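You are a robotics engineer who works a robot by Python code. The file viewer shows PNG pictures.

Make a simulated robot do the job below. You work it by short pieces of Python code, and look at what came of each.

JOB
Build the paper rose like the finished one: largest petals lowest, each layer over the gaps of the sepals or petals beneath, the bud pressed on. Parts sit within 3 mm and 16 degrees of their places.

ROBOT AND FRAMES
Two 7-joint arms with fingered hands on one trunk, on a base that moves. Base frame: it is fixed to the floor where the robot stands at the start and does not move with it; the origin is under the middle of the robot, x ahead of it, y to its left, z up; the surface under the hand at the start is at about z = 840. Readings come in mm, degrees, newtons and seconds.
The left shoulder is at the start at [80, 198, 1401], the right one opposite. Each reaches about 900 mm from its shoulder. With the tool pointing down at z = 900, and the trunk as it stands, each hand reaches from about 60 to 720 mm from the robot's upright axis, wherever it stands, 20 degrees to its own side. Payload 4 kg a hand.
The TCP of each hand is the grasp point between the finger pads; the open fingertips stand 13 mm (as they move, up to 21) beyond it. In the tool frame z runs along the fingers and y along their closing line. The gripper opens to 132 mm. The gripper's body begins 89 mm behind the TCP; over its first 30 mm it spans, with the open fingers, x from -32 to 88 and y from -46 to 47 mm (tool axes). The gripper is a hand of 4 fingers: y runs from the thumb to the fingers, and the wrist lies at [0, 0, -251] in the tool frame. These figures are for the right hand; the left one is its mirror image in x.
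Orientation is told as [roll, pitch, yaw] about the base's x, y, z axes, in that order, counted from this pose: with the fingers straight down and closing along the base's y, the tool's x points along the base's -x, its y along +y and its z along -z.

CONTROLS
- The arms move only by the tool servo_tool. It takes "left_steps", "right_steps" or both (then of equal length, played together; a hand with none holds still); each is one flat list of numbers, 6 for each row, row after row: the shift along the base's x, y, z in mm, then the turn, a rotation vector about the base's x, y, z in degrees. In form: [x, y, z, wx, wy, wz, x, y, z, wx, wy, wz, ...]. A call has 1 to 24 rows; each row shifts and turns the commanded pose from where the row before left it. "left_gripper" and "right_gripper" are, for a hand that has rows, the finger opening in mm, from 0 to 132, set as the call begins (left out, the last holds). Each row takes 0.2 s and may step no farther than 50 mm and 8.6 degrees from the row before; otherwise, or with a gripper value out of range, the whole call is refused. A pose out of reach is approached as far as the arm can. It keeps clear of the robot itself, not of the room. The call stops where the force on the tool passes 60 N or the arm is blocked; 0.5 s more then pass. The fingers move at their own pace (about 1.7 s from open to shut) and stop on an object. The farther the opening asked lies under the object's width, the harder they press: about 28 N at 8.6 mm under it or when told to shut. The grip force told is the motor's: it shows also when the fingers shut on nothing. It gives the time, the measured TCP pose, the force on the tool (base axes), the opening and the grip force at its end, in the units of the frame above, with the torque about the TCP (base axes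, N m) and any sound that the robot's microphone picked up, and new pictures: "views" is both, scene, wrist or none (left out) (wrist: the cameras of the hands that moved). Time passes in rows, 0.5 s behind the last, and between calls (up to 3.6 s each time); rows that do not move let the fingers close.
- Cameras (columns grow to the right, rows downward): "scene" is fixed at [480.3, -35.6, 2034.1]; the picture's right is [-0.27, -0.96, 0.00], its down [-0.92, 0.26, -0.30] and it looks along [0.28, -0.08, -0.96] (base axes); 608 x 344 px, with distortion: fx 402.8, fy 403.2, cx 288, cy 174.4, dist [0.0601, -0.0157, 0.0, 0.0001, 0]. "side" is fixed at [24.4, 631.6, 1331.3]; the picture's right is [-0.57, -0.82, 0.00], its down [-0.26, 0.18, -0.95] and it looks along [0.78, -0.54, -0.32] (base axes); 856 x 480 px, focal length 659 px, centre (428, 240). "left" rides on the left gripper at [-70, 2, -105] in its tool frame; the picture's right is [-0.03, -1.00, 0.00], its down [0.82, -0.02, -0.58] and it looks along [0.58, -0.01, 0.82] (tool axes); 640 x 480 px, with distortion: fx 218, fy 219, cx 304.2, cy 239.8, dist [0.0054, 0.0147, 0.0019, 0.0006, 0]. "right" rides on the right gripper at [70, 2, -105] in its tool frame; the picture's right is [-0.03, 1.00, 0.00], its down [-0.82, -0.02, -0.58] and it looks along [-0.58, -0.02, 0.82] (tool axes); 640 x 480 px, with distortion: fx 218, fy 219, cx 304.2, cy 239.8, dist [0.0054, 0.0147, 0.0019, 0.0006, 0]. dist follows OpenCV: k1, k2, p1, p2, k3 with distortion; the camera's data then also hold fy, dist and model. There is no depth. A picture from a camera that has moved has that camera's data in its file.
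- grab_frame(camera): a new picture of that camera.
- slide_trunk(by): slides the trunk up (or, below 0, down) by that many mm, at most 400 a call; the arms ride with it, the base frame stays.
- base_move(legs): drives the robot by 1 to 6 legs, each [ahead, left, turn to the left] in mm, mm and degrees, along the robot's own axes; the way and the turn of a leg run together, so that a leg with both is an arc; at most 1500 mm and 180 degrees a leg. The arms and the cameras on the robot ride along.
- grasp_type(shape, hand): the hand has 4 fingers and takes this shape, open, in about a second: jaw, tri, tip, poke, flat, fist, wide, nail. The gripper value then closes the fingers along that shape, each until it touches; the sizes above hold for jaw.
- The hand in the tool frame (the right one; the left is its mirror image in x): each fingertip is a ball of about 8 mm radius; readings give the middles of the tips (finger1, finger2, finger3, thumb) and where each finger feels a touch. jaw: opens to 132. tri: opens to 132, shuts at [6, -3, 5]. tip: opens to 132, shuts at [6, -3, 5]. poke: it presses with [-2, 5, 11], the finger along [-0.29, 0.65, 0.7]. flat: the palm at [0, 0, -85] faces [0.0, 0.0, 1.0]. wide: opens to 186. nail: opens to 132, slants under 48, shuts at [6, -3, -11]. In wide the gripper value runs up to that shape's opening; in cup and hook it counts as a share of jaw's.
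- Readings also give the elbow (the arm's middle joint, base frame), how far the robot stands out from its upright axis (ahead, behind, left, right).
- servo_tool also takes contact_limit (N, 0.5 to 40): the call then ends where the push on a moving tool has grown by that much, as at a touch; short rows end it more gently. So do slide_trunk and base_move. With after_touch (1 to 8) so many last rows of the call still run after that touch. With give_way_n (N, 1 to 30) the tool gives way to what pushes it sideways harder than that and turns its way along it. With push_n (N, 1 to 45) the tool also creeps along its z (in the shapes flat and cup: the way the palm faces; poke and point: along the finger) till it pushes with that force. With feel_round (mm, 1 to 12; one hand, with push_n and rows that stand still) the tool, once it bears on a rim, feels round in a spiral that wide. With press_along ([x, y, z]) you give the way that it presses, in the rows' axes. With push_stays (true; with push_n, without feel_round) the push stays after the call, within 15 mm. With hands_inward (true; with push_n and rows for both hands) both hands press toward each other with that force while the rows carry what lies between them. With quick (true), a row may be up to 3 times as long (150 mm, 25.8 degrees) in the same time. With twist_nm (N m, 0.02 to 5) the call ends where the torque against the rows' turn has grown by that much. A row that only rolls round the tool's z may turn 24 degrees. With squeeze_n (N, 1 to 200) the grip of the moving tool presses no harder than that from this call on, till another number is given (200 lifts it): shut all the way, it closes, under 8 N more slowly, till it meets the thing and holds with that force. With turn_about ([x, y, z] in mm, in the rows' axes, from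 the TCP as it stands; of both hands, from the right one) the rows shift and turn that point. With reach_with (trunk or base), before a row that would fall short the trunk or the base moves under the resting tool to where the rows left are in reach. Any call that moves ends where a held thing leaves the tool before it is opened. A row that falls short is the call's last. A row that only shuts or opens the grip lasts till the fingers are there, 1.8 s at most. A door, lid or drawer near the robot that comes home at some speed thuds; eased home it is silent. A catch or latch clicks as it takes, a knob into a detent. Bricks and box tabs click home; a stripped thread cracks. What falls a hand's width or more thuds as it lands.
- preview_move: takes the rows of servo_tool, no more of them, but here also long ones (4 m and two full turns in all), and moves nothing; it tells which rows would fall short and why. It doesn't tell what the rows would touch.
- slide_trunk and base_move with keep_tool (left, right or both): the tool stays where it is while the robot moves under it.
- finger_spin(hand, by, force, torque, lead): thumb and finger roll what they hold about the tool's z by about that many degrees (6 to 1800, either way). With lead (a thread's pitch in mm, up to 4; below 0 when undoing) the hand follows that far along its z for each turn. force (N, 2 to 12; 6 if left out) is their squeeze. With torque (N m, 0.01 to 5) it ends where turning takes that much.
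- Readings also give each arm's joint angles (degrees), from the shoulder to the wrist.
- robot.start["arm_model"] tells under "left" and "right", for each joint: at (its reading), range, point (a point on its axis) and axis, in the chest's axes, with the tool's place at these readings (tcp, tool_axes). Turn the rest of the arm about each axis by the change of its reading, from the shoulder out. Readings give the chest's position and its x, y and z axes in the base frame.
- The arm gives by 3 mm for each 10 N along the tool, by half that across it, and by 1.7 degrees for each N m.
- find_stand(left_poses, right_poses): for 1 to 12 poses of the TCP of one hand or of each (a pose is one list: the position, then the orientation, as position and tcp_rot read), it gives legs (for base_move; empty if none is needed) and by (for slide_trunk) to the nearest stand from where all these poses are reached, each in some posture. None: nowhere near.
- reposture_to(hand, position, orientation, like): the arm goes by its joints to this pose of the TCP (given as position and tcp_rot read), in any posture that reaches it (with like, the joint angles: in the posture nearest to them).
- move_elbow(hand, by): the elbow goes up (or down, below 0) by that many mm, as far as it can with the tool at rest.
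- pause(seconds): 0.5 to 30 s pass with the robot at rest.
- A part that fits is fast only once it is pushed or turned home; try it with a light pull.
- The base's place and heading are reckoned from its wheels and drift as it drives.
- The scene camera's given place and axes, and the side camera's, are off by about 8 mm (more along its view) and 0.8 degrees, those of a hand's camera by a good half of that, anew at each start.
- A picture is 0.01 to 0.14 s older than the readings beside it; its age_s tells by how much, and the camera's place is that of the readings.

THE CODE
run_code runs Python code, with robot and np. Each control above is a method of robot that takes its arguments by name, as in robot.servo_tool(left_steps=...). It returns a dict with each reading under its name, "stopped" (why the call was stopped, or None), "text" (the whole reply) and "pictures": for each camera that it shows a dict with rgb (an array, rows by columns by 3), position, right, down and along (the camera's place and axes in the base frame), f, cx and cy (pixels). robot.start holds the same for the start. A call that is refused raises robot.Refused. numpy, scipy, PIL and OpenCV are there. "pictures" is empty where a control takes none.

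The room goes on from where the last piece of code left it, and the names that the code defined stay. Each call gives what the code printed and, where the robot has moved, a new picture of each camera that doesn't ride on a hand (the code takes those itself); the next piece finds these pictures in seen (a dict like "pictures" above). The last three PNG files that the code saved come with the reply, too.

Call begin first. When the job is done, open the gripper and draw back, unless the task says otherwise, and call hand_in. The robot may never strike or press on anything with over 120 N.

Request:
begin()

```text
The code runs in /workdir/runs/start0.
t: 0.0
left_position: [376.8, 94.0, 988.0]
left_tcp_rot: [0.0, 0.0, 0.0]
left_ft_force: [0.6, 0.7, 0.0]
left_moment: [0.01, -0.03, -0.01]
left_grip_width: 131.9
left_grip_force: 0.1
left_shape: jaw
left_fingertips: [[-18.2, 74.1, 5.1], [18.6, 73.3, 4.8], [17.8, -74.4, 5.6], [-17.6, -73.8, 5.0]]
left_joint angles: [-19.2, -34.8, 66.1, 84.8, 112.7, 156.4, -138.1]
left_elbow: [100.9, 190.9, 1138.1]
right_position: [498.5, -653.8, 1057.1]
right_tcp_rot: [0.1, 0.1, 0.0]
right_ft_force: [0.8, 0.3, 0.2]
right_moment: [0.0, -0.03, 0.01]
right_grip_width: 132.0
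right_grip_force: 0.0
right_shape: jaw
right_fingertips: [[18.6, 73.4, 4.8], [-17.8, 74.2, 5.5], [-18.1, -74.5, 5.1], [18.1, -73.7, 4.9]]
right_joint angles: [47.5, 69.6, -17.9, 53.5, 131.1, 132.9, -6.4]
right_elbow: [288.6, -427.9, 1265.1]
trunk travel left (down, up): [-810.0, 30.0]
robot x, y, heading: [-4.7, 1.0, 0.2]
stands out: [554.0, 275.0, 297.0, 736.0]
chest position: [3.4, -1.6, 1400.2]
chest axes: [[1.0, 0.0, -0.002], [0.0, 1.0, 0.0017], [0.002, -0.0017, 1.0]]
at 0 s; pictures: scene, side
```

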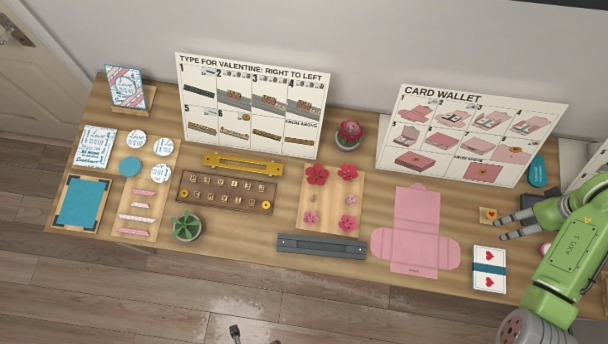

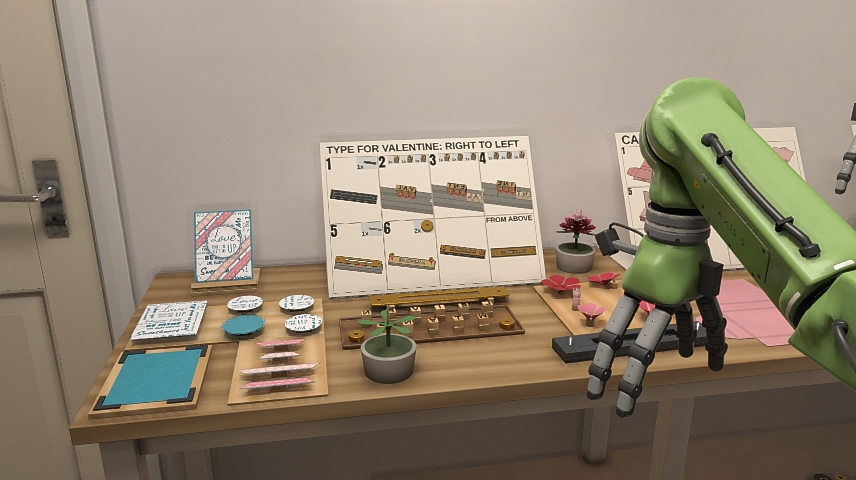

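```python
from PIL import Image
import cv2, json
def save(p,name,crop=None,scale=1):
    im=Image.fromarray(np.asarray(p['rgb'] if isinstance(p,dict) else p).astype(np.uint8))
    if crop: im=im.crop(crop)
    if scale!=1: im=im.resize((int(im.width*scale),int(im.height*scale)),Image.LANCZOS)
    im.save(name)
print(robot.start.keys())
P=robot.start['pictures']
for k,v in P.items(): print(k,{a:b for a,b in v.items() if a!='rgb'})
save(P['scene'],'a.png',(150,100,400,270),5)
save(P['side'],'b.png',(330,190,730,400),3)
r=robot.grab_frame(camera='left'); print(r.keys()); 
save(r['pictures']['left'],'c.png',None,2)
print({a:b for a,b in r['pictures']['left'].items() if a!='rgb'})
print(robot.start['arm_model'])
```

```text
dict_keys(['stopped', 'text', 't', 'left_position', 'left_tcp_rot', 'left_ft_force', 'left_moment', 'left_grip_width', 'left_grip_force', 'left_shape', 'left_fingertips', 'left_joint angles', 'left_elbow', 'right_position', 'right_tcp_rot', 'right_ft_force', 'right_moment', 'right_grip_width', 'right_grip_force', 'right_shape', 'right_fingertips', 'right_joint angles', 'right_elbow', 'trunk travel left (down, up)', 'robot x, y, heading', 'stands out', 'chest position', 'chest axes', 'pictures', 'arm_model'])
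scene {'position': array([ 480.3,  -35.6, 2034.1]), 'right': array([-0.2684, -0.9633,  0.    ]), 'down': array([-0.9203,  0.2564, -0.2956]), 'along': array([ 0.2848, -0.0793, -0.9553]), 'f': 402.8, 'cx': 288.0, 'cy': 174.4, 'fy': 403.2, 'dist': array([ 0.0601, -0.0157,  0.    ,  0.0001,  0.    ]), 'model': 'radial', 'age_s': 0.052}
right {'position': array([ 428.7, -652.5, 1161.9]), 'right': array([0.0253, 0.9997, 0.0018]), 'down': array([ 0.8165, -0.0217,  0.5771]), 'along': array([ 0.5769, -0.013 , -0.8167]), 'f': 218.0, 'cx': 304.2, 'cy': 239.8, 'fy': 219.0, 'dist': array([0.0054, 0.0147, 0.0019, 0.0006, 0.    ]), 'model': 'radial', 'age_s': 0.025}
left {'position': array([ 446.9,   94.5, 1091.2]), 'right': array([ 2.460e-02, -9.997e-01, -3.000e-04]), 'down': array([-0.815 , -0.0202,  0.5791]), 'along': array([-0.5789, -0.014 , -0.8153]), 'f': 218.0, 'cx': 304.2, 'cy': 239.8, 'fy': 219.0, 'dist': array([0.0054, 0.0147, 0.0019, 0.0006, 0.    ]), 'model': 'radial', 'age_s': 0.053}
side {'position': array([  24.4,  631.6, 1331.3]), 'right': array([-0.5656, -0.8246,  0.    ]), 'down': array([-0.2611,  0.1791, -0.9486]), 'along': array([ 0.7822, -0.5365, -0.3166]), 'f': 659.4, 'cx': 428.0, 'cy': 240.0, 'age_s': 0.043}
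dict_keys(['stopped', 'text', 'taken', 'pictures'])
{'position': array([ 446.9,   94.5, 1091.2]), 'right': array([ 2.460e-02, -9.997e-01, -3.000e-04]), 'down': array([-0.815 , -0.0202,  0.5791]), 'along': array([-0.5789, -0.014 , -0.8153]), 'f': 218.0, 'cx': 304.2, 'cy': 239.8, 'fy': 219.0, 'dist': array([0.0054, 0.0147, 0.0019, 0.0006, 0.    ]), 'model': 'radial', 'age_s': 0.053}
{'left': {'at': [-19.16, -34.84, 66.07, 84.75, 112.72, 156.37, -138.12], 'range': [[-107.0, 107.0], [-66.0, 124.0], [-26.0, 95.0], [2.0, 147.0], [-164.0, 164.0], [-164.0, 164.0], [-172.0, 172.0]], 'point': [[77.0, 200.1, 100.0], [77.2, 199.9, 0.0], [-13.2, 231.2, -138.1], [98.4, 192.3, -262.7], [196.2, 158.3, -252.1], [372.2, 97.2, -160.7], [372.5, 97.0, -230.7]], 'axis': [[-0.002, 0.0017, 1.0], [-0.3283, -0.9446, 0.0009], [-0.3283, -0.9446, 0.0009], [-0.3283, -0.9446, 0.0009], [-0.8482, 0.2943, -0.4403], [-0.6464, 0.5793, 0.4966], [-0.0033, 0.0026, 1.0]], 'slides': [False, False, False, False, False, False, False], 'tcp': [373.1, 96.6, -412.1], 'tool_axes': [[-1.0, -0.0002, -0.0033], [-0.0002, 1.0, -0.0026], [0.0033, -0.0026, -1.0]]}, 'right': {'at': [47.49, 69.64, -17.93, 53.45, 131.09, 132.9, -6.42], 'range': [[-107.0, 107.0], [-66.0, 124.0], [-26.0, 95.0], [2.0, 147.0], [-164.0, 164.0], [-164.0, 164.0], [-172.0, 172.0]], 'point': [[77.0, -195.0, 100.7], [77.2, -195.2, 0.6], [183.7, -311.3, -57.4], [288.0, -425.1, -132.8], [358.0, -501.5, -141.7], [493.2, -649.1, -87.0], [493.5, -649.2, -157.0]], 'axis': [[0.002, -0.0017, -1.0], [-0.7372, -0.6757, -0.0003], [-0.7372, -0.6757, -0.0003], [-0.7372, -0.6757, -0.0003], [0.6516, -0.7111, 0.2641], [0.8621, -0.098, -0.4972], [0.0031, -0.0024, -1.0]], 'slides': [False, False, False, False, False, False, False], 'tcp': [494.0, -649.7, -338.3], 'tool_axes':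 [[-1.0, 0.0, -0.0031], [0.0, 1.0, -0.0024], [0.0031, -0.0024, -1.0]]}}
at 0 s; pictures: a.png, b.png, c.png
```

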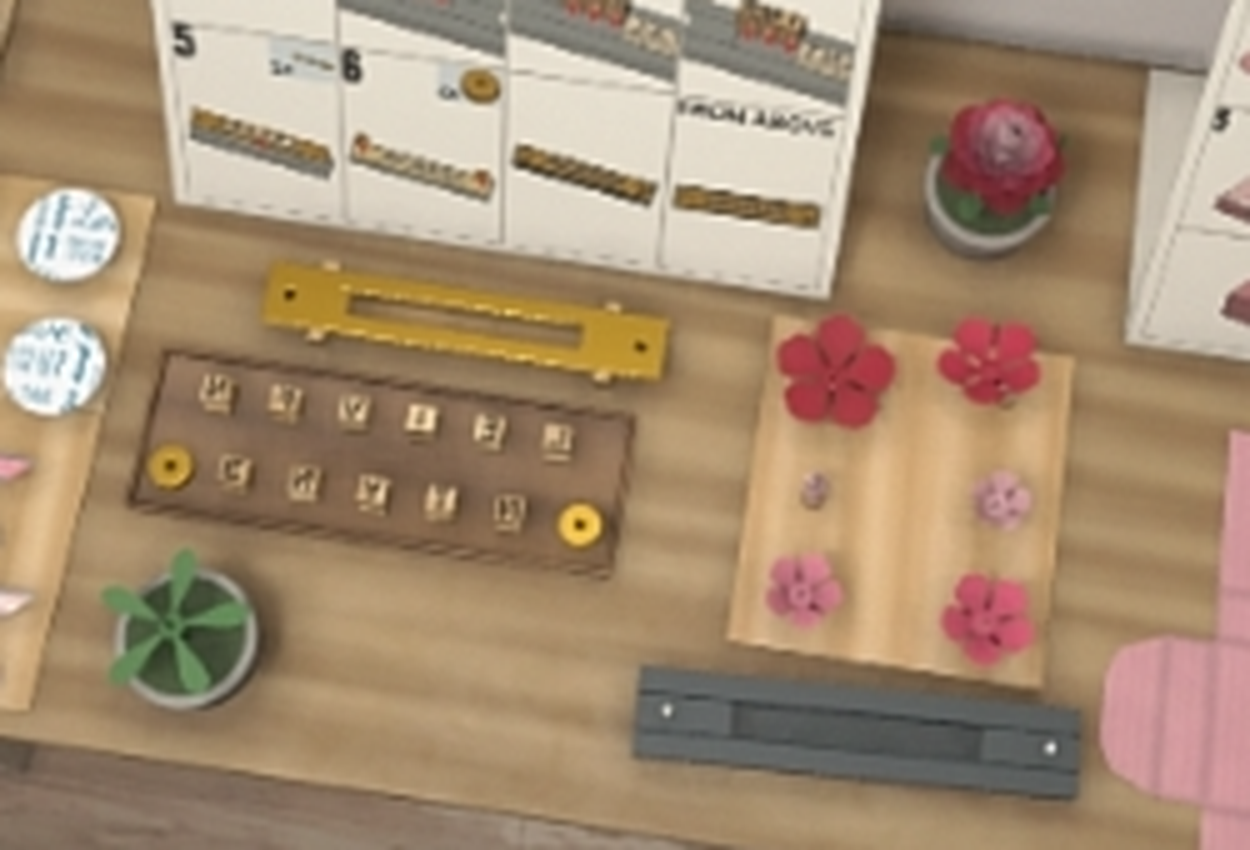

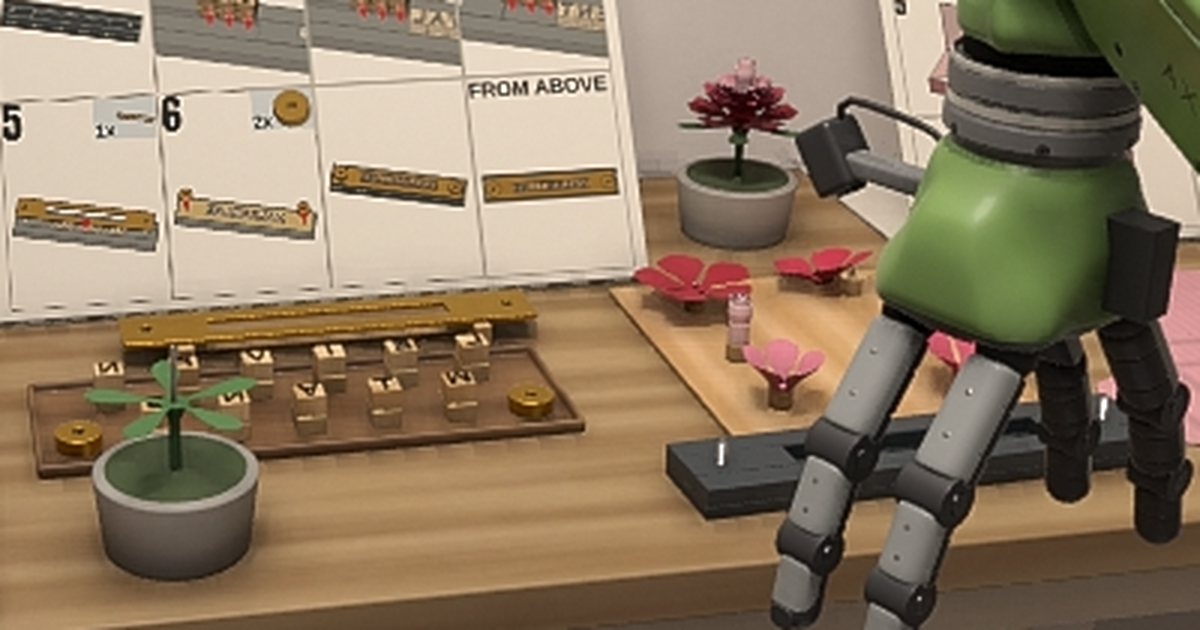

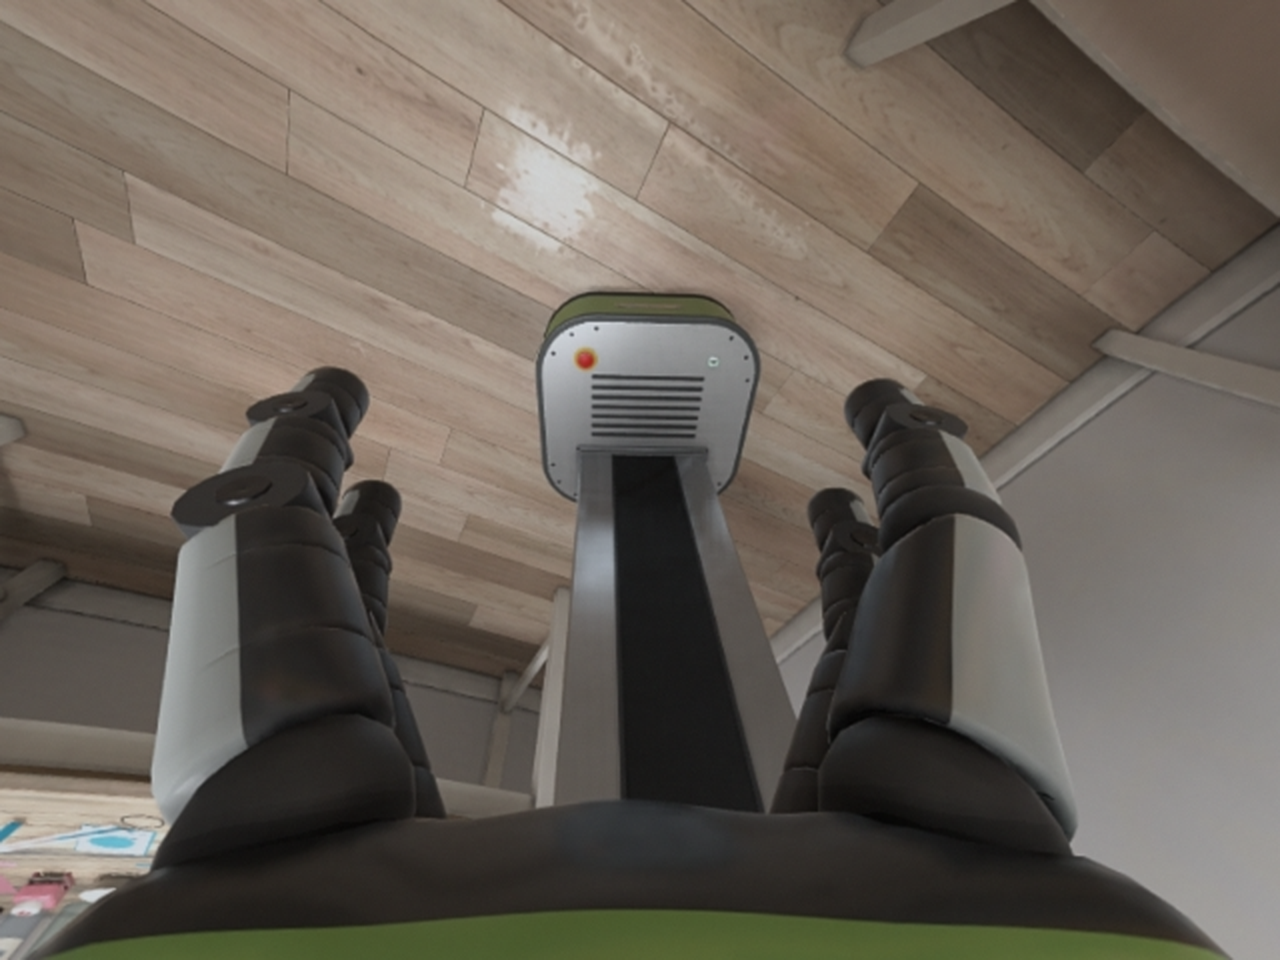

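```python
from scipy.spatial.transform import Rotation as Rot
def Kd(p):
    K=np.array([[p['f'],0,p['cx']],[0,p.get('fy',p['f']),p['cy']],[0,0,1.]])
    d=np.array(p.get('dist',np.zeros(5)),float)
    return K,d
def Rc(p): return np.array([p['right'],p['down'],p['along']]).T
def ray(p,u,v):
    K,d=Kd(p)
    x=cv2.undistortPointsIter(np.array([[[u,v]]],float),K,d,None,None,(3,100,1e-9))[0,0]
    w=Rc(p)@np.array([x[0],x[1],1.]); return np.array(p['position']),w/np.linalg.norm(w)
def onz(p,u,v,z):
    o,w=ray(p,u,v); return o+w*(z-o[2])/w[2]
def proj(p,X):
    X=np.atleast_2d(np.array(X,float)); K,d=Kd(p)
    c=(X-p['position'])@Rc(p)
    return cv2.projectPoints(c,np.zeros(3),np.zeros(3),K,d)[0][:,0]
def tri(obs):
    A=np.zeros((3,3));b=np.zeros(3);L=[]
    for p,u,v in obs:
        o,w=ray(p,u,v);M=np.eye(3)-np.outer(w,w);A+=M;b+=M@o;L.append((o,M))
    X=np.linalg.solve(A,b); return X,[round(float(np.linalg.norm(M@(X-o))),1) for o,M in L]
np.set_printoptions(precision=1,suppress=True,linewidth=160)
sc,sd=P['scene'],P['side']
A=lambda u,v:(sc,150+u/5,100+v/5)
B=lambda u,v:(sd,330+u/3,190+v/3)
for n,a,b in [('calyx',(172,625),(173,402)),('L1',(835,380),(692,290)),('L2',(992,367),(825,272)),('bud',(815,488),(740,305)),('L4',(803,592),(783,378)),('model',(1008,135),(745,68)),('pin',(667,708),(721,440)),('knob',(170,466),(78,432)),('knob2',(580,524),(531,395))]:
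    print(n,*tri([A(*a),B(*b)]))
for n,a in [('L5',(1002,500)),('L3',(988,620)),('tray',(775,315)),('tray',(1073,357)),('tray',(1040,688)),('tray',(728,640)),('edge',(0,738)),('edge',(800,845))]:
    print(n,onz(*A(*a),850))
save(P['side'],'a.png',(540,195,640,335),8)
save(P['side'],'b.png',(340,290,440,390),8)
save(P['right'],'c.png',None,2)
```

```text
calyx [752.6 193.6 920.4] [6.8, 6.8]
L1 [ 806.9 -210.8  864.7] [8.3, 8.3]
L2 [ 788.6 -307.3  861.3] [6.2, 6.2]
bud [ 739.8 -178.   886.4] [7.0, 7.0]
L4 [ 685.7 -156.   867.2] [6.6, 6.6]
model [ 892.  -334.4  966.3] [6.6, 6.6]
pin [641.  -60.9 875.1] [6.8, 6.8]
knob [861.9 188.2 858.3] [6.1, 6.1]
knob2 [762.1 -40.1 857.8] [6.5, 6.5]
L5 [ 705.1 -293.3  850. ]
L3 [ 638.2 -262.5  850. ]
tray [ 854.8 -194.7  850. ]
tray [ 779.3 -363.6  850. ]
tray [ 592.1 -279.3  850. ]
tray [ 667.9 -111.1  850. ]
edge [727.2 309.7 850. ]
edge [ 543.9 -118.6  850. ]
at 0 s; pictures: a.png, b.png, c.png
```

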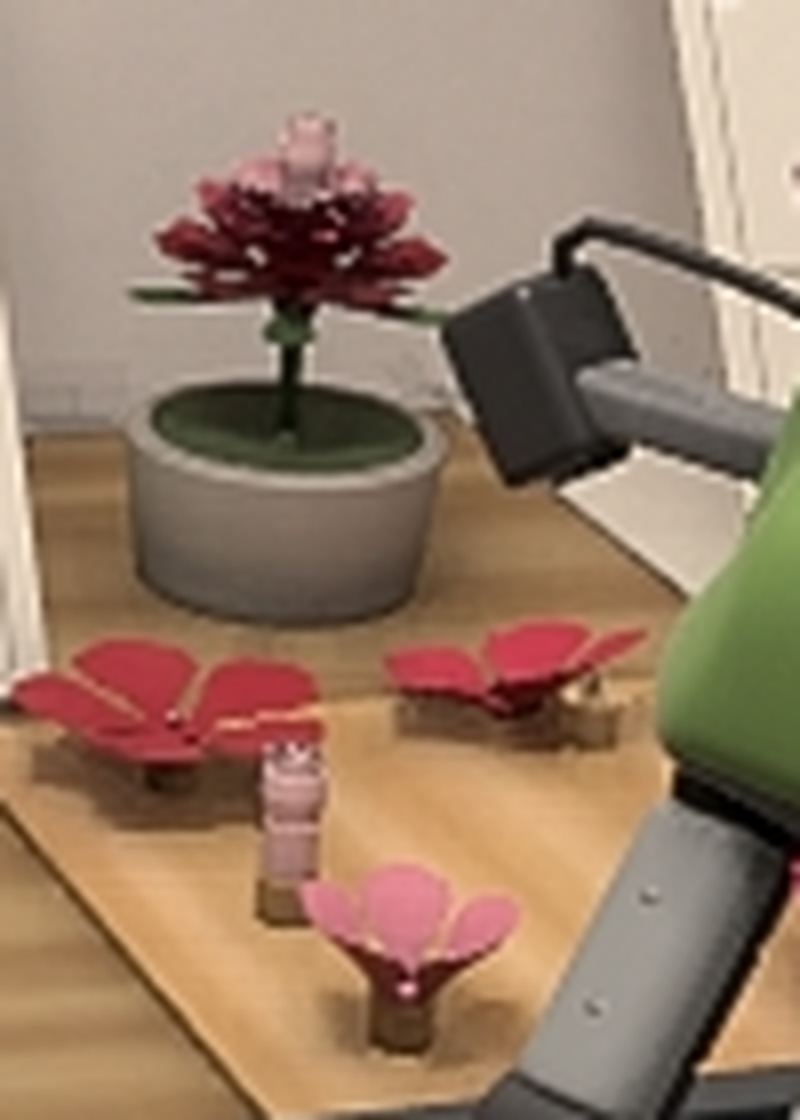

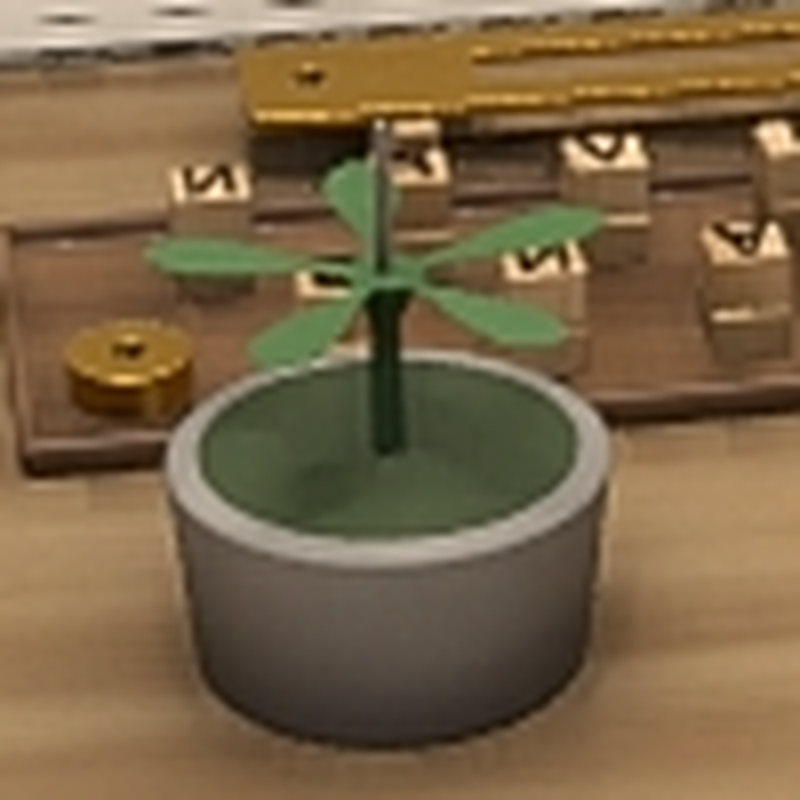

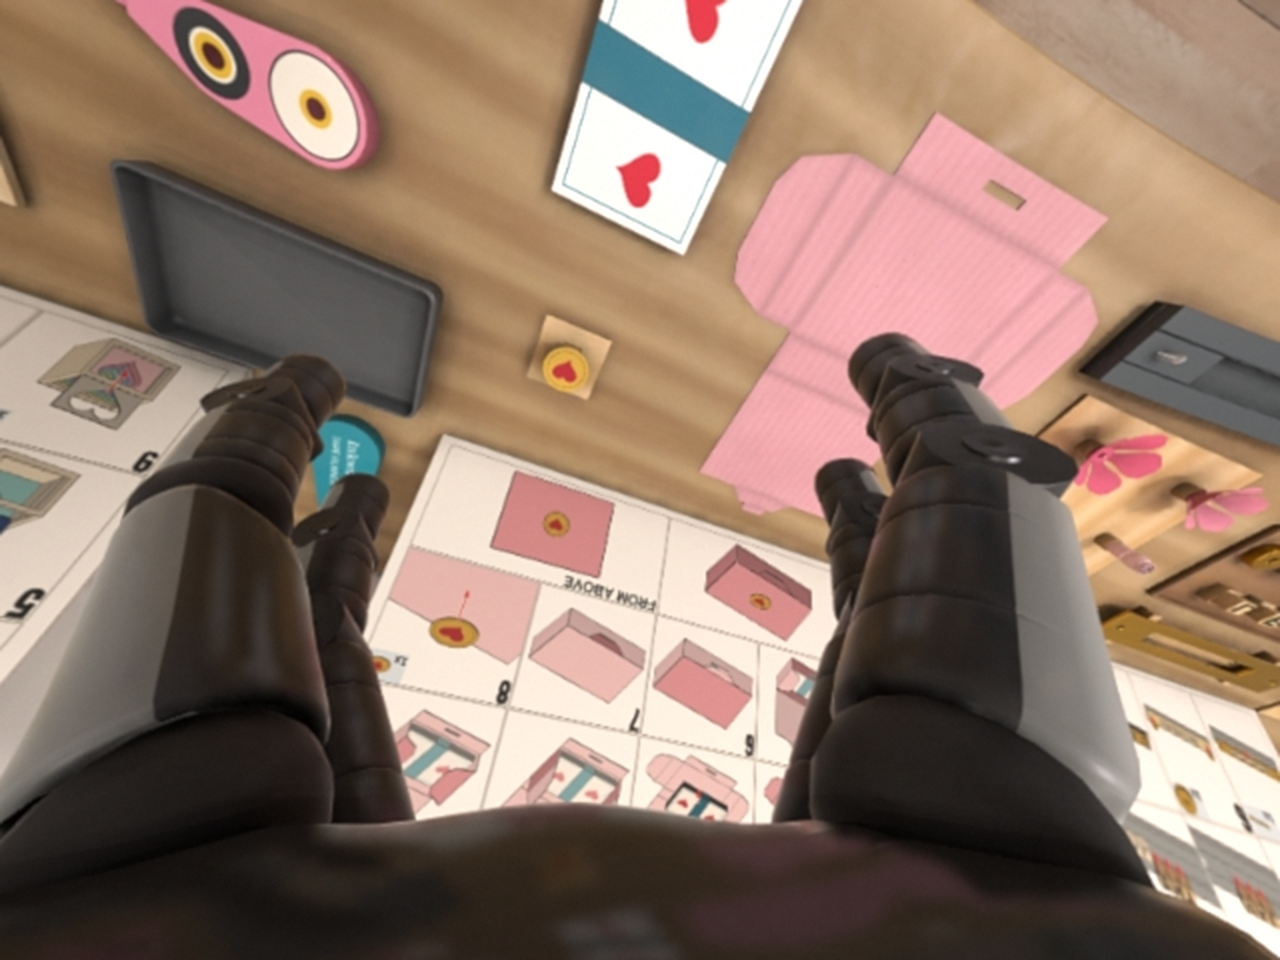

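```python
R0=np.diag([-1.,1,-1])
def Rtool(rpy): return Rot.from_euler('xyz',rpy,degrees=True).as_matrix()@R0
def rpy_of(R): return Rot.from_matrix(R@R0).as_euler('xyz',degrees=True)
S=dict(robot.start)
def upd(r):
    for k,v in r.items():
        if k not in('pictures',): S[k]=v
    return r
def pose(h): return np.array(S[h+'_position'],float),Rtool(S[h+'_tcp_rot'])
def rows_to(h,pos,R=None,step=40,astep=7):
    p0,Ra=pose(h)
    if R is None: R=Ra
    R=np.array(R,float)
    if R.shape==(3,): R=Rtool(R)
    d=np.array(pos,float)-p0; w=Rot.from_matrix(R@Ra.T).as_rotvec(degrees=True)
    n=int(max(1,np.ceil(np.linalg.norm(d)/step),np.ceil(np.linalg.norm(w)/astep)))
    return [list(d/n)+list(w/n)]*n
def flat(rows): return [float(x) for r in rows for x in r]
def st(h): 
    return f"{h} pos {np.array(S[h+'_position'])} rot {np.array(S[h+'_tcp_rot'])} F {np.array(S[h+'_ft_force'])} w {S[h+'_grip_width']} gf {S[h+'_grip_force']} stop {S.get('stopped')}"
def servo(h,rows,grip=None,**kw):
    a={h+'_steps':flat(rows)}
    if grip is not None: a[h+'_gripper']=float(grip)
    return upd(robot.servo_tool(**a,**kw))
def go(h,pos,R=None,step=40,astep=7,grip=None,quiet=False,**kw):
    rows=rows_to(h,pos,R,step,astep)
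    for i in range(0,len(rows),24):
        r=servo(h,rows[i:i+24],grip,**kw)
        if r['stopped']: break
    if not quiet or r['stopped']: print(st(h))
    return r
r=go('right',[420,-450,1120],[0,0,0]); print(r['text'])
r=go('left',[350,250,1120],[0,0,0]); print(r['text'])
print(robot.find_stand(right_poses=[[750,195,930,0,0,-23],[807,-210,870,0,0,-23],[788,-307,870,0,0,-23],[640,-262,870,0,0,-23]])['text'])
```

```text
right pos [ 471.  -574.5 1078.2] rot [-1.2 -1.1  0. ] F [ 0.8  0.3 -0.3] w 132.0 gf 0.1 stop stopped in row 6 (right hand): the arm was blocked; the commanded pose is now the measured one
t: 2.7
left_position: [376.8, 94.1, 988.1]
left_tcp_rot: [0.1, 0.1, 0.0]
left_ft_force: [0.3, 0.1, -0.9]
left_moment: [0.0, 0.01, 0.01]
left_grip_width: 131.9
left_grip_force: 0.0
left_shape: jaw
left_fingertips: [[-18.2, 74.1, 5.1], [18.6, 73.3, 4.8], [17.8, -74.4, 5.6], [-17.6, -73.8, 5.0]]
left_joint angles: [-19.2, -25.5, 46.8, 94.6, 112.6, 156.4, -138.1]
left_elbow: [100.9, 190.9, 1138.1]
right_position: [471.0, -574.5, 1078.2]
right_tcp_rot: [-1.2, -1.1, 0.0]
right_ft_force: [0.8, 0.3, -0.3]
right_moment: [0.03, -0.02, -0.02]
right_grip_width: 132.0
right_grip_force: 0.1
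right_shape: jaw
right_fingertips: [[18.6, 73.4, 4.8], [-17.8, 74.2, 5.5], [-18.1, -74.5, 5.1], [18.1, -73.7, 4.9]]
right_joint angles: [44.0, 56.3, -27.8, 91.6, 104.4, 165.4, -29.7]
right_elbow: [261.2, -372.0, 1208.2]
right hand out of reach, approached as far as the arm can: row 6 (row 6: joint 3, 6 at its end (1 is at the shoulder); short by 10.0 mm and 0.0 degrees)
right joints allow a turn about the tool's z of: [0.0, 0.0]
trunk travel left (down, up): [-842.0, -2.0]
robot x, y, heading: [-4.7, 1.0, 0.2]
stands out: [525.0, 275.0, 289.0, 658.0]
chest position: [2.8, -1.3, 1433.3]
chest axes: [[1.0, 0.0, -0.0018], [0.0, 1.0, 0.0014], [0.0018, -0.0014, 1.0]]
stops so far: 1
stopped in row 6 (right hand): the arm was blocked; the commanded pose is now the measured one
left pos [ 355.6  217.  1092.5] rot [-0.1  0.1  0. ] F [-0.7  0.1  0.4] w 131.9 gf 0.0 stop None
t: 4.2
left_position: [355.6, 217.0, 1092.5]
left_tcp_rot: [-0.1, 0.1, 0.0]
left_ft_force: [-0.7, 0.1, 0.4]
left_moment: [0.02, 0.01, 0.0]
left_grip_width: 131.9
left_grip_force: 0.0
left_shape: jaw
left_fingertips: [[-18.2, 74.1, 5.1], [18.6, 73.3, 4.8], [17.8, -74.4, 5.6], [-17.6, -73.8, 5.0]]
left_joint angles: [4.4, -58.7, 96.2, 80.1, 107.2, 162.6, -167.3]
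left_elbow: [69.2, 196.5, 1235.5]
left hand out of reach, approached as far as the arm can: row 5 (row 5: joint 3, 6 at its end (1 is at the shoulder); short by 10.0 mm and 0.0 degrees)
right_position: [470.9, -574.3, 1078.4]
right_tcp_rot: [-1.2, -1.1, 0.0]
right_ft_force: [0.0, -0.5, 0.0]
right_moment: [-0.03, 0.02, 0.01]
right_grip_width: 132.0
right_grip_force: 0.0
right_shape: jaw
right_fingertips: [[18.6, 73.4, 4.8], [-17.8, 74.2, 5.5], [-18.1, -74.5, 5.1], [18.1, -73.7, 4.9]]
right_joint angles: [44.0, 56.3, -27.7, 91.4, 104.5, 165.2, -29.5]
right_elbow: [261.0, -372.4, 1211.3]
left joints allow a turn about the tool's z of: [0.0, -340.0]
trunk travel left (down, up): [-842.0, -2.0]
robot x, y, heading: [-4.7, 1.0, 0.2]
stands out: [525.0, 275.0, 300.0, 658.0]
chest position: [2.4, -0.8, 1433.3]
chest axes: [[1.0, 0.0, -0.0016], [0.0, 1.0, 0.0011], [0.0016, -0.0011, 1.0]]
stops so far: 1
legs: [[300.0, 75.0, 0.0]]
by: -100.0
at 4 s; pictures: scene, side
```

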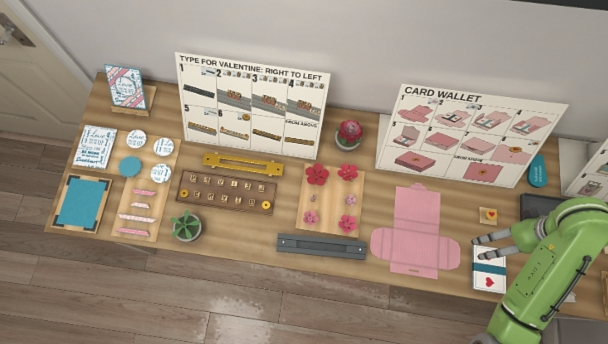

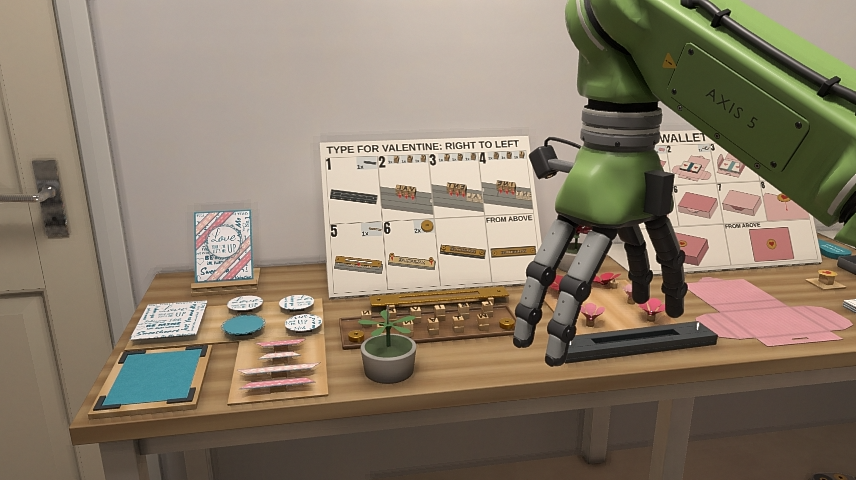

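```python
from scipy.optimize import least_squares
AM=robot.start['arm_model']
def fk(h,q,full=False):
    m=AM[h];R=np.eye(3);t=np.zeros(3);pts=[]
    for i in range(7):
        a=np.array(m['axis'][i]);a=a/np.linalg.norm(a);p=np.array(m['point'][i])
        pts.append(R@p+t)
        Ri=Rot.from_rotvec(a*np.radians(q[i]-m['at'][i])).as_matrix()
        t=t+R@(p-Ri@p);R=R@Ri
    T=R@np.array(m['tcp'])+t; Ax=R@np.array(m['tool_axes']).T
    return (T,Ax,np.array(pts)) if full else (T,Ax)
def chest(): return np.array(S['chest position']),np.array(S['chest axes']).T
for h in('left','right'):
    T,Ax=fk(h,S[h+'_joint angles']);c,C=chest();print(c+C@T,rpy_of(C@Ax),S[h+'_position'])
def ik(h,T,Ax,q0):
    lo,hi=np.array(AM[h]['range']).T;mid=(lo+hi)/2
    def f(q):
        t,a=fk(h,q)
        return np.r_[t-T,5*Rot.from_matrix(a@Ax.T).as_rotvec(degrees=True),0.3*((q-mid)/(hi-lo)*2)**3]
    s=least_squares(f,np.clip(q0,lo+.1,hi-.1),bounds=(lo,hi),max_nfev=60)
    return s.x,np.linalg.norm(s.fun[:6])
q0=np.array(robot.start['right_joint angles'])
for n,p in [('pot',(374,144,940)),('potH',(374,144,1020)),('L1',(585,-207,870)),('L3',(450,-320,870)),('L2',(605,-300,870)),('L2H',(605,-300,1020))]:
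    for yaw in(-60,0,60,120):
        q,e=ik('right',np.array(p)-[0,0,1420],Rtool([0,0,yaw]),q0); print(n,yaw,q,round(e,1))
```

```text
[ 352.9  219.2 1093. ] [-0.2  0.1 -0. ] [355.6, 217.0, 1092.5]
[ 468.8 -572.4 1080.7] [-1.2 -1.2  0. ] [470.9, -574.3, 1078.4]
pot -60 [-48.9  14.3  13.   81.8 125.9 140.4 144.6] 0.0
pot 0 [-48.9  13.6  14.5  80.8 126.2 140.1  84.9] 0.0
pot 60 [-48.9  13.7  14.3  81.  126.1 140.1  24.9] 0.0
pot 120 [-48.9  13.9  13.9  81.2 126.  140.2 -35.2] 0.0
potH -60 [-48.9  -2.7  60.5  53.6 122.4 145.  141.1] 0.0
potH 0 [-48.9  -2.9  61.   53.  122.7 144.6  81.5] 0.0
potH 60 [-48.9  -1.9  58.3  55.6 121.1 146.6  19.9] 0.0
potH 120 [-48.9  -3.4  62.3  51.9 123.4 143.7 -37.8] 0.0
L1 -60 [  1.3  26.8   8.6  55.  144.5 110.1 113.1] 0.0
L1 0 [  1.3  26.2   9.8  54.1 144.6 109.9  53.2] 0.0
L1 60 [  1.3  26.2   9.9  54.1 144.6 109.9  -6.8] 0.0
L1 120 [  1.3  26.1  10.   54.1 144.6 109.9 -66.8] 0.0
L3 -60 [ 18.5   1.6  14.6  84.1 136.2 125.1  87.6] 0.0
L3 0 [ 18.5   1.8  14.   84.5 136.1 125.2  27.6] 0.0
L3 60 [ 18.5   0.8  16.1  83.2 136.4 124.7 -32.2] 0.0
L3 120 [ 18.5   4.4   8.6  87.9 135.5 126.2 -93.1] 0.0
L2 -60 [ 11.2  36.    5.4  43.6 148.  102.7 106.7] 0.0
L2 0 [ 11.2  35.8   5.9  43.3 148.1 102.7  46.8] 0.0
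L2 60 [ 11.2  35.8   5.9  43.3 148.1 102.7 -13.2] 0.0
L2 120 [ 11.2  35.7   6.   43.3 148.1 102.7 -73.2] 0.0
L2H -60 [ 11.2  32.   17.2  61.5 123.1 143.9  81.9] 0.0
L2H 0 [ 11.2  33.   14.8  63.3 122.5 144.8  21.2] 0.0
L2H 60 [ 11.2  32.   17.2  61.6 123.1 144.  -38.2] 0.0
L2H 120 [ 11.2  33.7  13.1  64.5 122.  145.4 -99.2] 0.0
at 4 s; pictures: none, as the robot has not moved
```

```python
r=upd(robot.base_move(legs=[[100,315,0],[0,0,-23.2],[274,0,0]]))
print(r['text'])
```

```text
t: 9.9
left_position: [766.4, 267.6, 1092.8]
left_tcp_rot: [-0.1, -0.2, -22.9]
left_ft_force: [0.2, 0.8, 0.8]
left_moment: [-0.01, -0.03, 0.0]
left_grip_width: 131.9
left_grip_force: 0.1
left_shape: jaw
left_fingertips: [[-18.2, 74.1, 5.1], [18.6, 73.3, 4.8], [17.8, -74.4, 5.6], [-17.6, -73.8, 5.0]]
left_joint angles: [4.4, -58.5, 95.6, 81.0, 107.3, 162.6, -167.2]
left_elbow: [492.0, 364.8, 1233.2]
right_position: [562.4, -505.1, 1078.2]
right_tcp_rot: [-1.1, -1.0, -23.2]
right_ft_force: [0.6, 0.8, 0.3]
right_moment: [-0.02, -0.01, -0.01]
right_grip_width: 132.0
right_grip_force: 0.1
right_shape: jaw
right_fingertips: [[18.6, 73.4, 4.8], [-17.8, 74.2, 5.5], [-18.1, -74.5, 5.1], [18.1, -73.7, 4.9]]
right_joint angles: [44.0, 56.3, -27.6, 91.4, 104.5, 165.2, -29.5]
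right_elbow: [444.8, -235.3, 1211.4]
trunk travel left (down, up): [-842.0, -2.0]
robot x, y, heading: [353.7, 209.8, -22.7]
stands out: [527.0, 275.0, 300.0, 658.0]
chest position: [357.1, 206.6, 1433.2]
chest axes: [[0.9204, -0.3909, -0.0029], [0.3909, 0.9204, 0.0012], [0.0023, -0.0022, 1.0]]
stops so far: 1
at 10 s; pictures: scene, side
```

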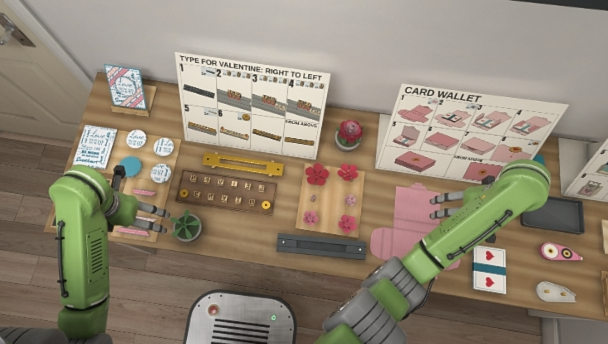

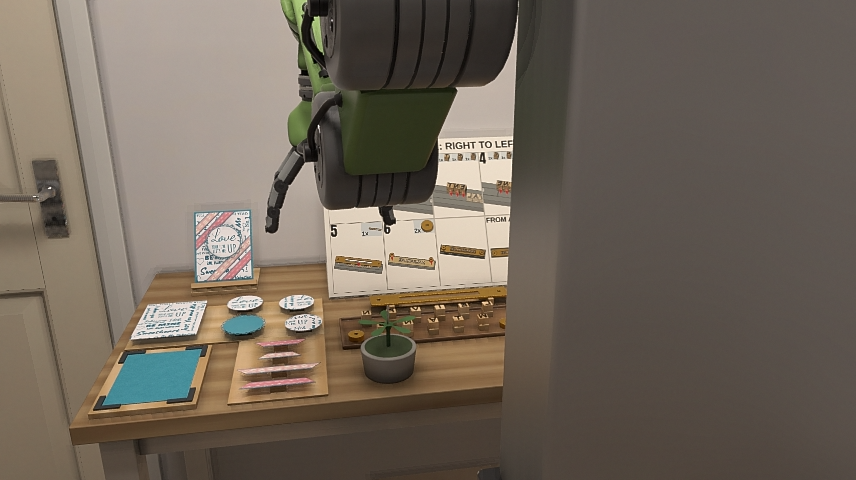

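```python
U=np.array([0.92,-0.392,0]);V=np.array([0.392,0.92,0]);Z=np.array([0,0,1.])
LOG=[]
def shot(h='right',tag=''):
    p=robot.grab_frame(camera=h)['pictures'][h]
    p=dict(p);p['tag']=tag;p['h']=h
    if h in('left','right'): p['tcp'],p['R']=pose(h)
    LOG.append(p);return p
go('right',[600,-440,1030],[0,0,-23])
go('right',[735,-240,980],[0,0,-23])
p=shot();save(p,'a.png',None,2)
print(S['right_joint angles'],S['chest position'])
```

```text
right pos [ 560.6 -504.3 1078.6] rot [ -1.1  -1.  -23.2] F [ 0.4 -0.2  0.1] w 132.0 gf 0.0 stop None
right pos [ 560.6 -504.3 1078.5] rot [ -1.1  -1.  -23.2] F [ 0.4  0.7 -0.5] w 132.0 gf 0.0 stop None
[44.1, 56.3, -27.7, 91.5, 104.5, 165.2, -29.5] [354.2, 206.1, 1433.0]
at 11 s; pictures: scene, side, a.png
```

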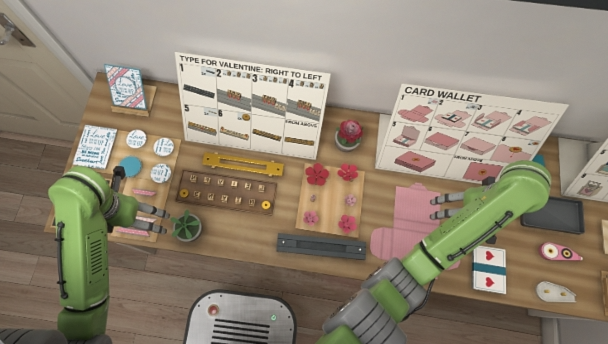

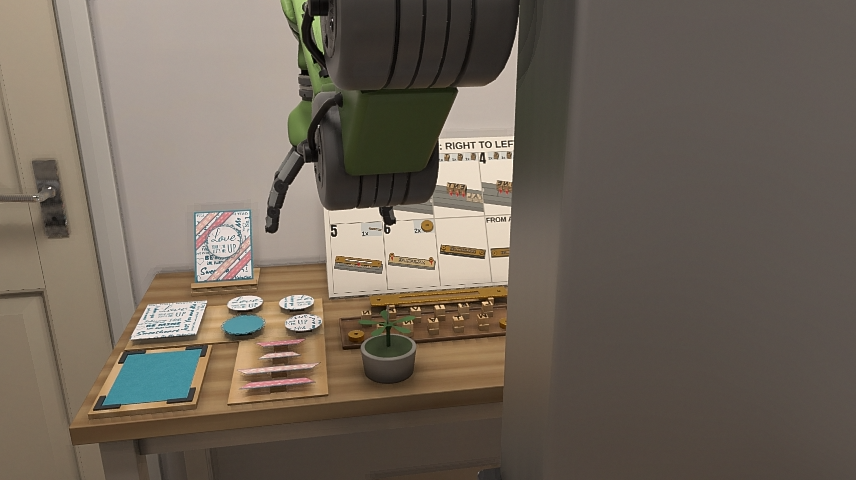

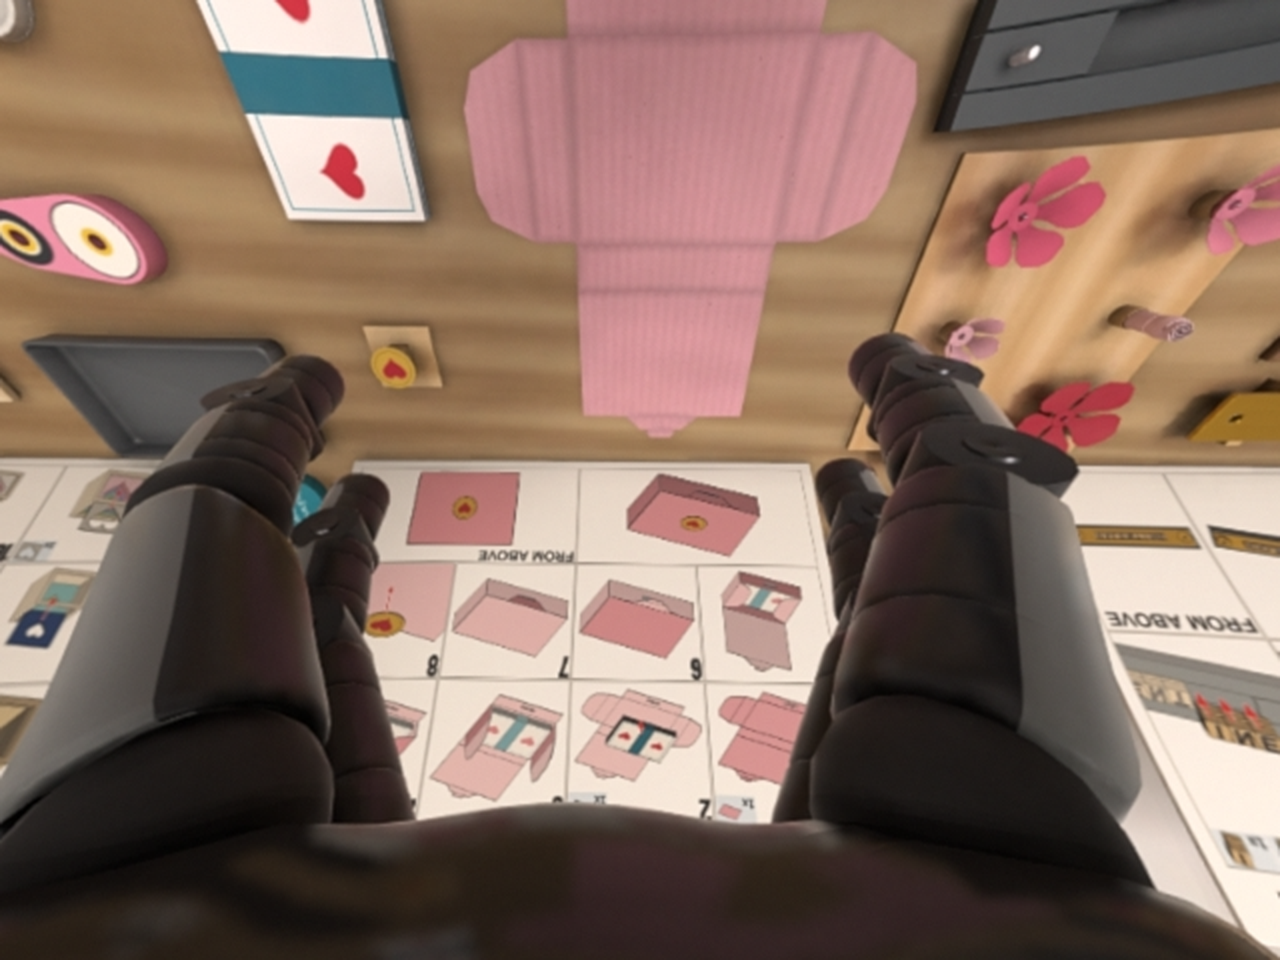

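```python
print(S['text'])
print(robot.preview_move(right_steps=[0,0,-40,0,0,0])['text'])
print(robot.preview_move(right_steps=[100,0,-20,0,0,0])['text'])
```

```text
t: 11.1
left_position: [764.5, 268.9, 1092.9]
left_tcp_rot: [-0.1, -0.3, -22.9]
left_ft_force: [0.3, 0.0, 0.1]
left_moment: [-0.01, 0.02, 0.01]
left_grip_width: 131.9
left_grip_force: 0.0
left_shape: jaw
left_fingertips: [[-18.2, 74.1, 5.1], [18.6, 73.3, 4.8], [17.8, -74.4, 5.6], [-17.6, -73.8, 5.0]]
left_joint angles: [4.4, -58.5, 95.5, 81.1, 107.3, 162.6, -167.2]
left_elbow: [492.0, 364.8, 1233.2]
right_position: [560.6, -504.3, 1078.5]
right_tcp_rot: [-1.1, -1.0, -23.2]
right_ft_force: [0.4, 0.7, -0.5]
right_moment: [0.04, 0.03, -0.02]
right_grip_width: 132.0
right_grip_force: 0.0
right_shape: jaw
right_fingertips: [[18.6, 73.4, 4.8], [-17.8, 74.2, 5.5], [-18.1, -74.5, 5.1], [18.1, -73.7, 4.9]]
right_joint angles: [44.1, 56.3, -27.7, 91.5, 104.5, 165.2, -29.5]
right_elbow: [444.8, -235.3, 1211.4]
right hand out of reach, approached as far as the arm can: row 1 (row 1: joint 3, 6 at its end (1 is at the shoulder); short by 37.0 mm and 0.0 degrees)
right joints allow a turn about the tool's z of: [0.0, 0.0]
trunk travel left (down, up): [-842.0, -2.0]
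robot x, y, heading: [353.6, 209.8, -22.7]
stands out: [525.0, 275.0, 300.0, 658.0]
chest position: [354.2, 206.1, 1433.0]
chest axes: [[0.9204, -0.391, -0.0015], [0.391, 0.9204, 0.0012], [0.0009, -0.0017, 1.0]]
stops so far: 1
every row is in reach
right fingertips at the last pose, as now bent (base frame): [[573.0, -428.0, 1032.0], [606.0, -442.0, 1033.0], [549.0, -578.0, 1036.0], [515.0, -564.0, 1036.0]]
every row is in reach
right fingertips at the last pose, as now bent (base frame): [[673.0, -428.0, 1052.0], [706.0, -442.0, 1053.0], [649.0, -578.0, 1056.0], [615.0, -564.0, 1056.0]]
at 11 s; pictures: scene, side
```

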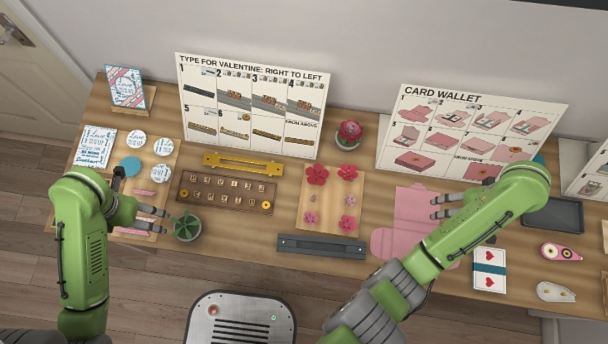

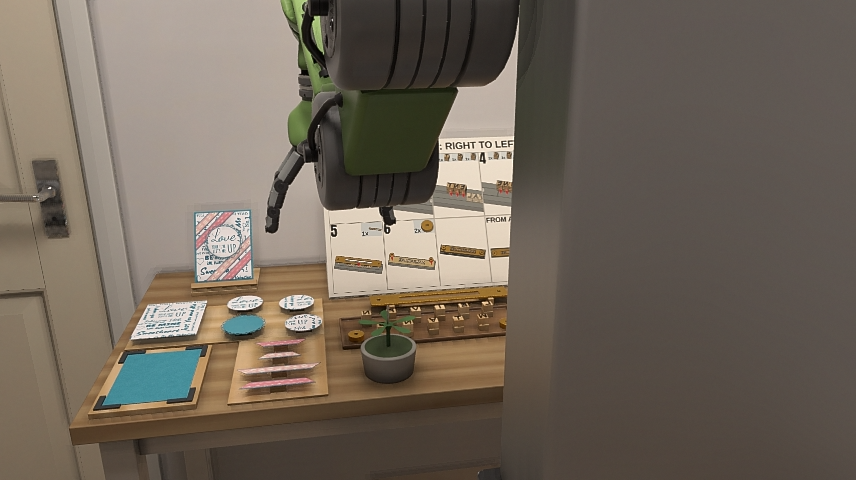

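```python
def short(r):
    L=[l for l in r['text'].split('\n') if ('out of reach' in l or 'stopped' in l or 'sound' in l or 'heard' in l or 'touch' in l)]
    if L: print(' | '.join(L))
_servo=servo
def servo(h,rows,grip=None,**kw):
    r=_servo(h,rows,grip,**kw);short(r);return r
go('right',[570,-505,1000])
print(S['right_joint angles'])
r=upd(robot.move_elbow(hand='right',by=50));print(S['right_joint angles'],S['right_elbow'])
go('right',[735,-240,980],[0,0,-23])
p=shot();save(p,'a.png',None,2)
print(S['right_joint angles'],S['chest position'])
```

```text
right pos [ 570.3 -503.3 1001.1] rot [ -1.1  -1.  -23.2] F [-0.5  0.4  1. ] w 132.0 gf 0.0 stop None
[43.1, 47.9, -19.6, 80.5, 128.5, 136.6, -4.6]
[43.1, 52.2, -27.5, 83.5, 129.1, 135.7, -3.9] [445.0, -220.2, 1190.7]
right pos [ 735.2 -242.4  979.7] rot [  0.   -0.4 -22.8] F [-0.2 -0.4 -0.5] w 132.0 gf 0.1 stop None
[8.7, 33.4, -23.0, 104.8, 115.8, 153.0, 16.7] [355.2, 207.3, 1434.2]
at 17 s; pictures: scene, side, a.png
```

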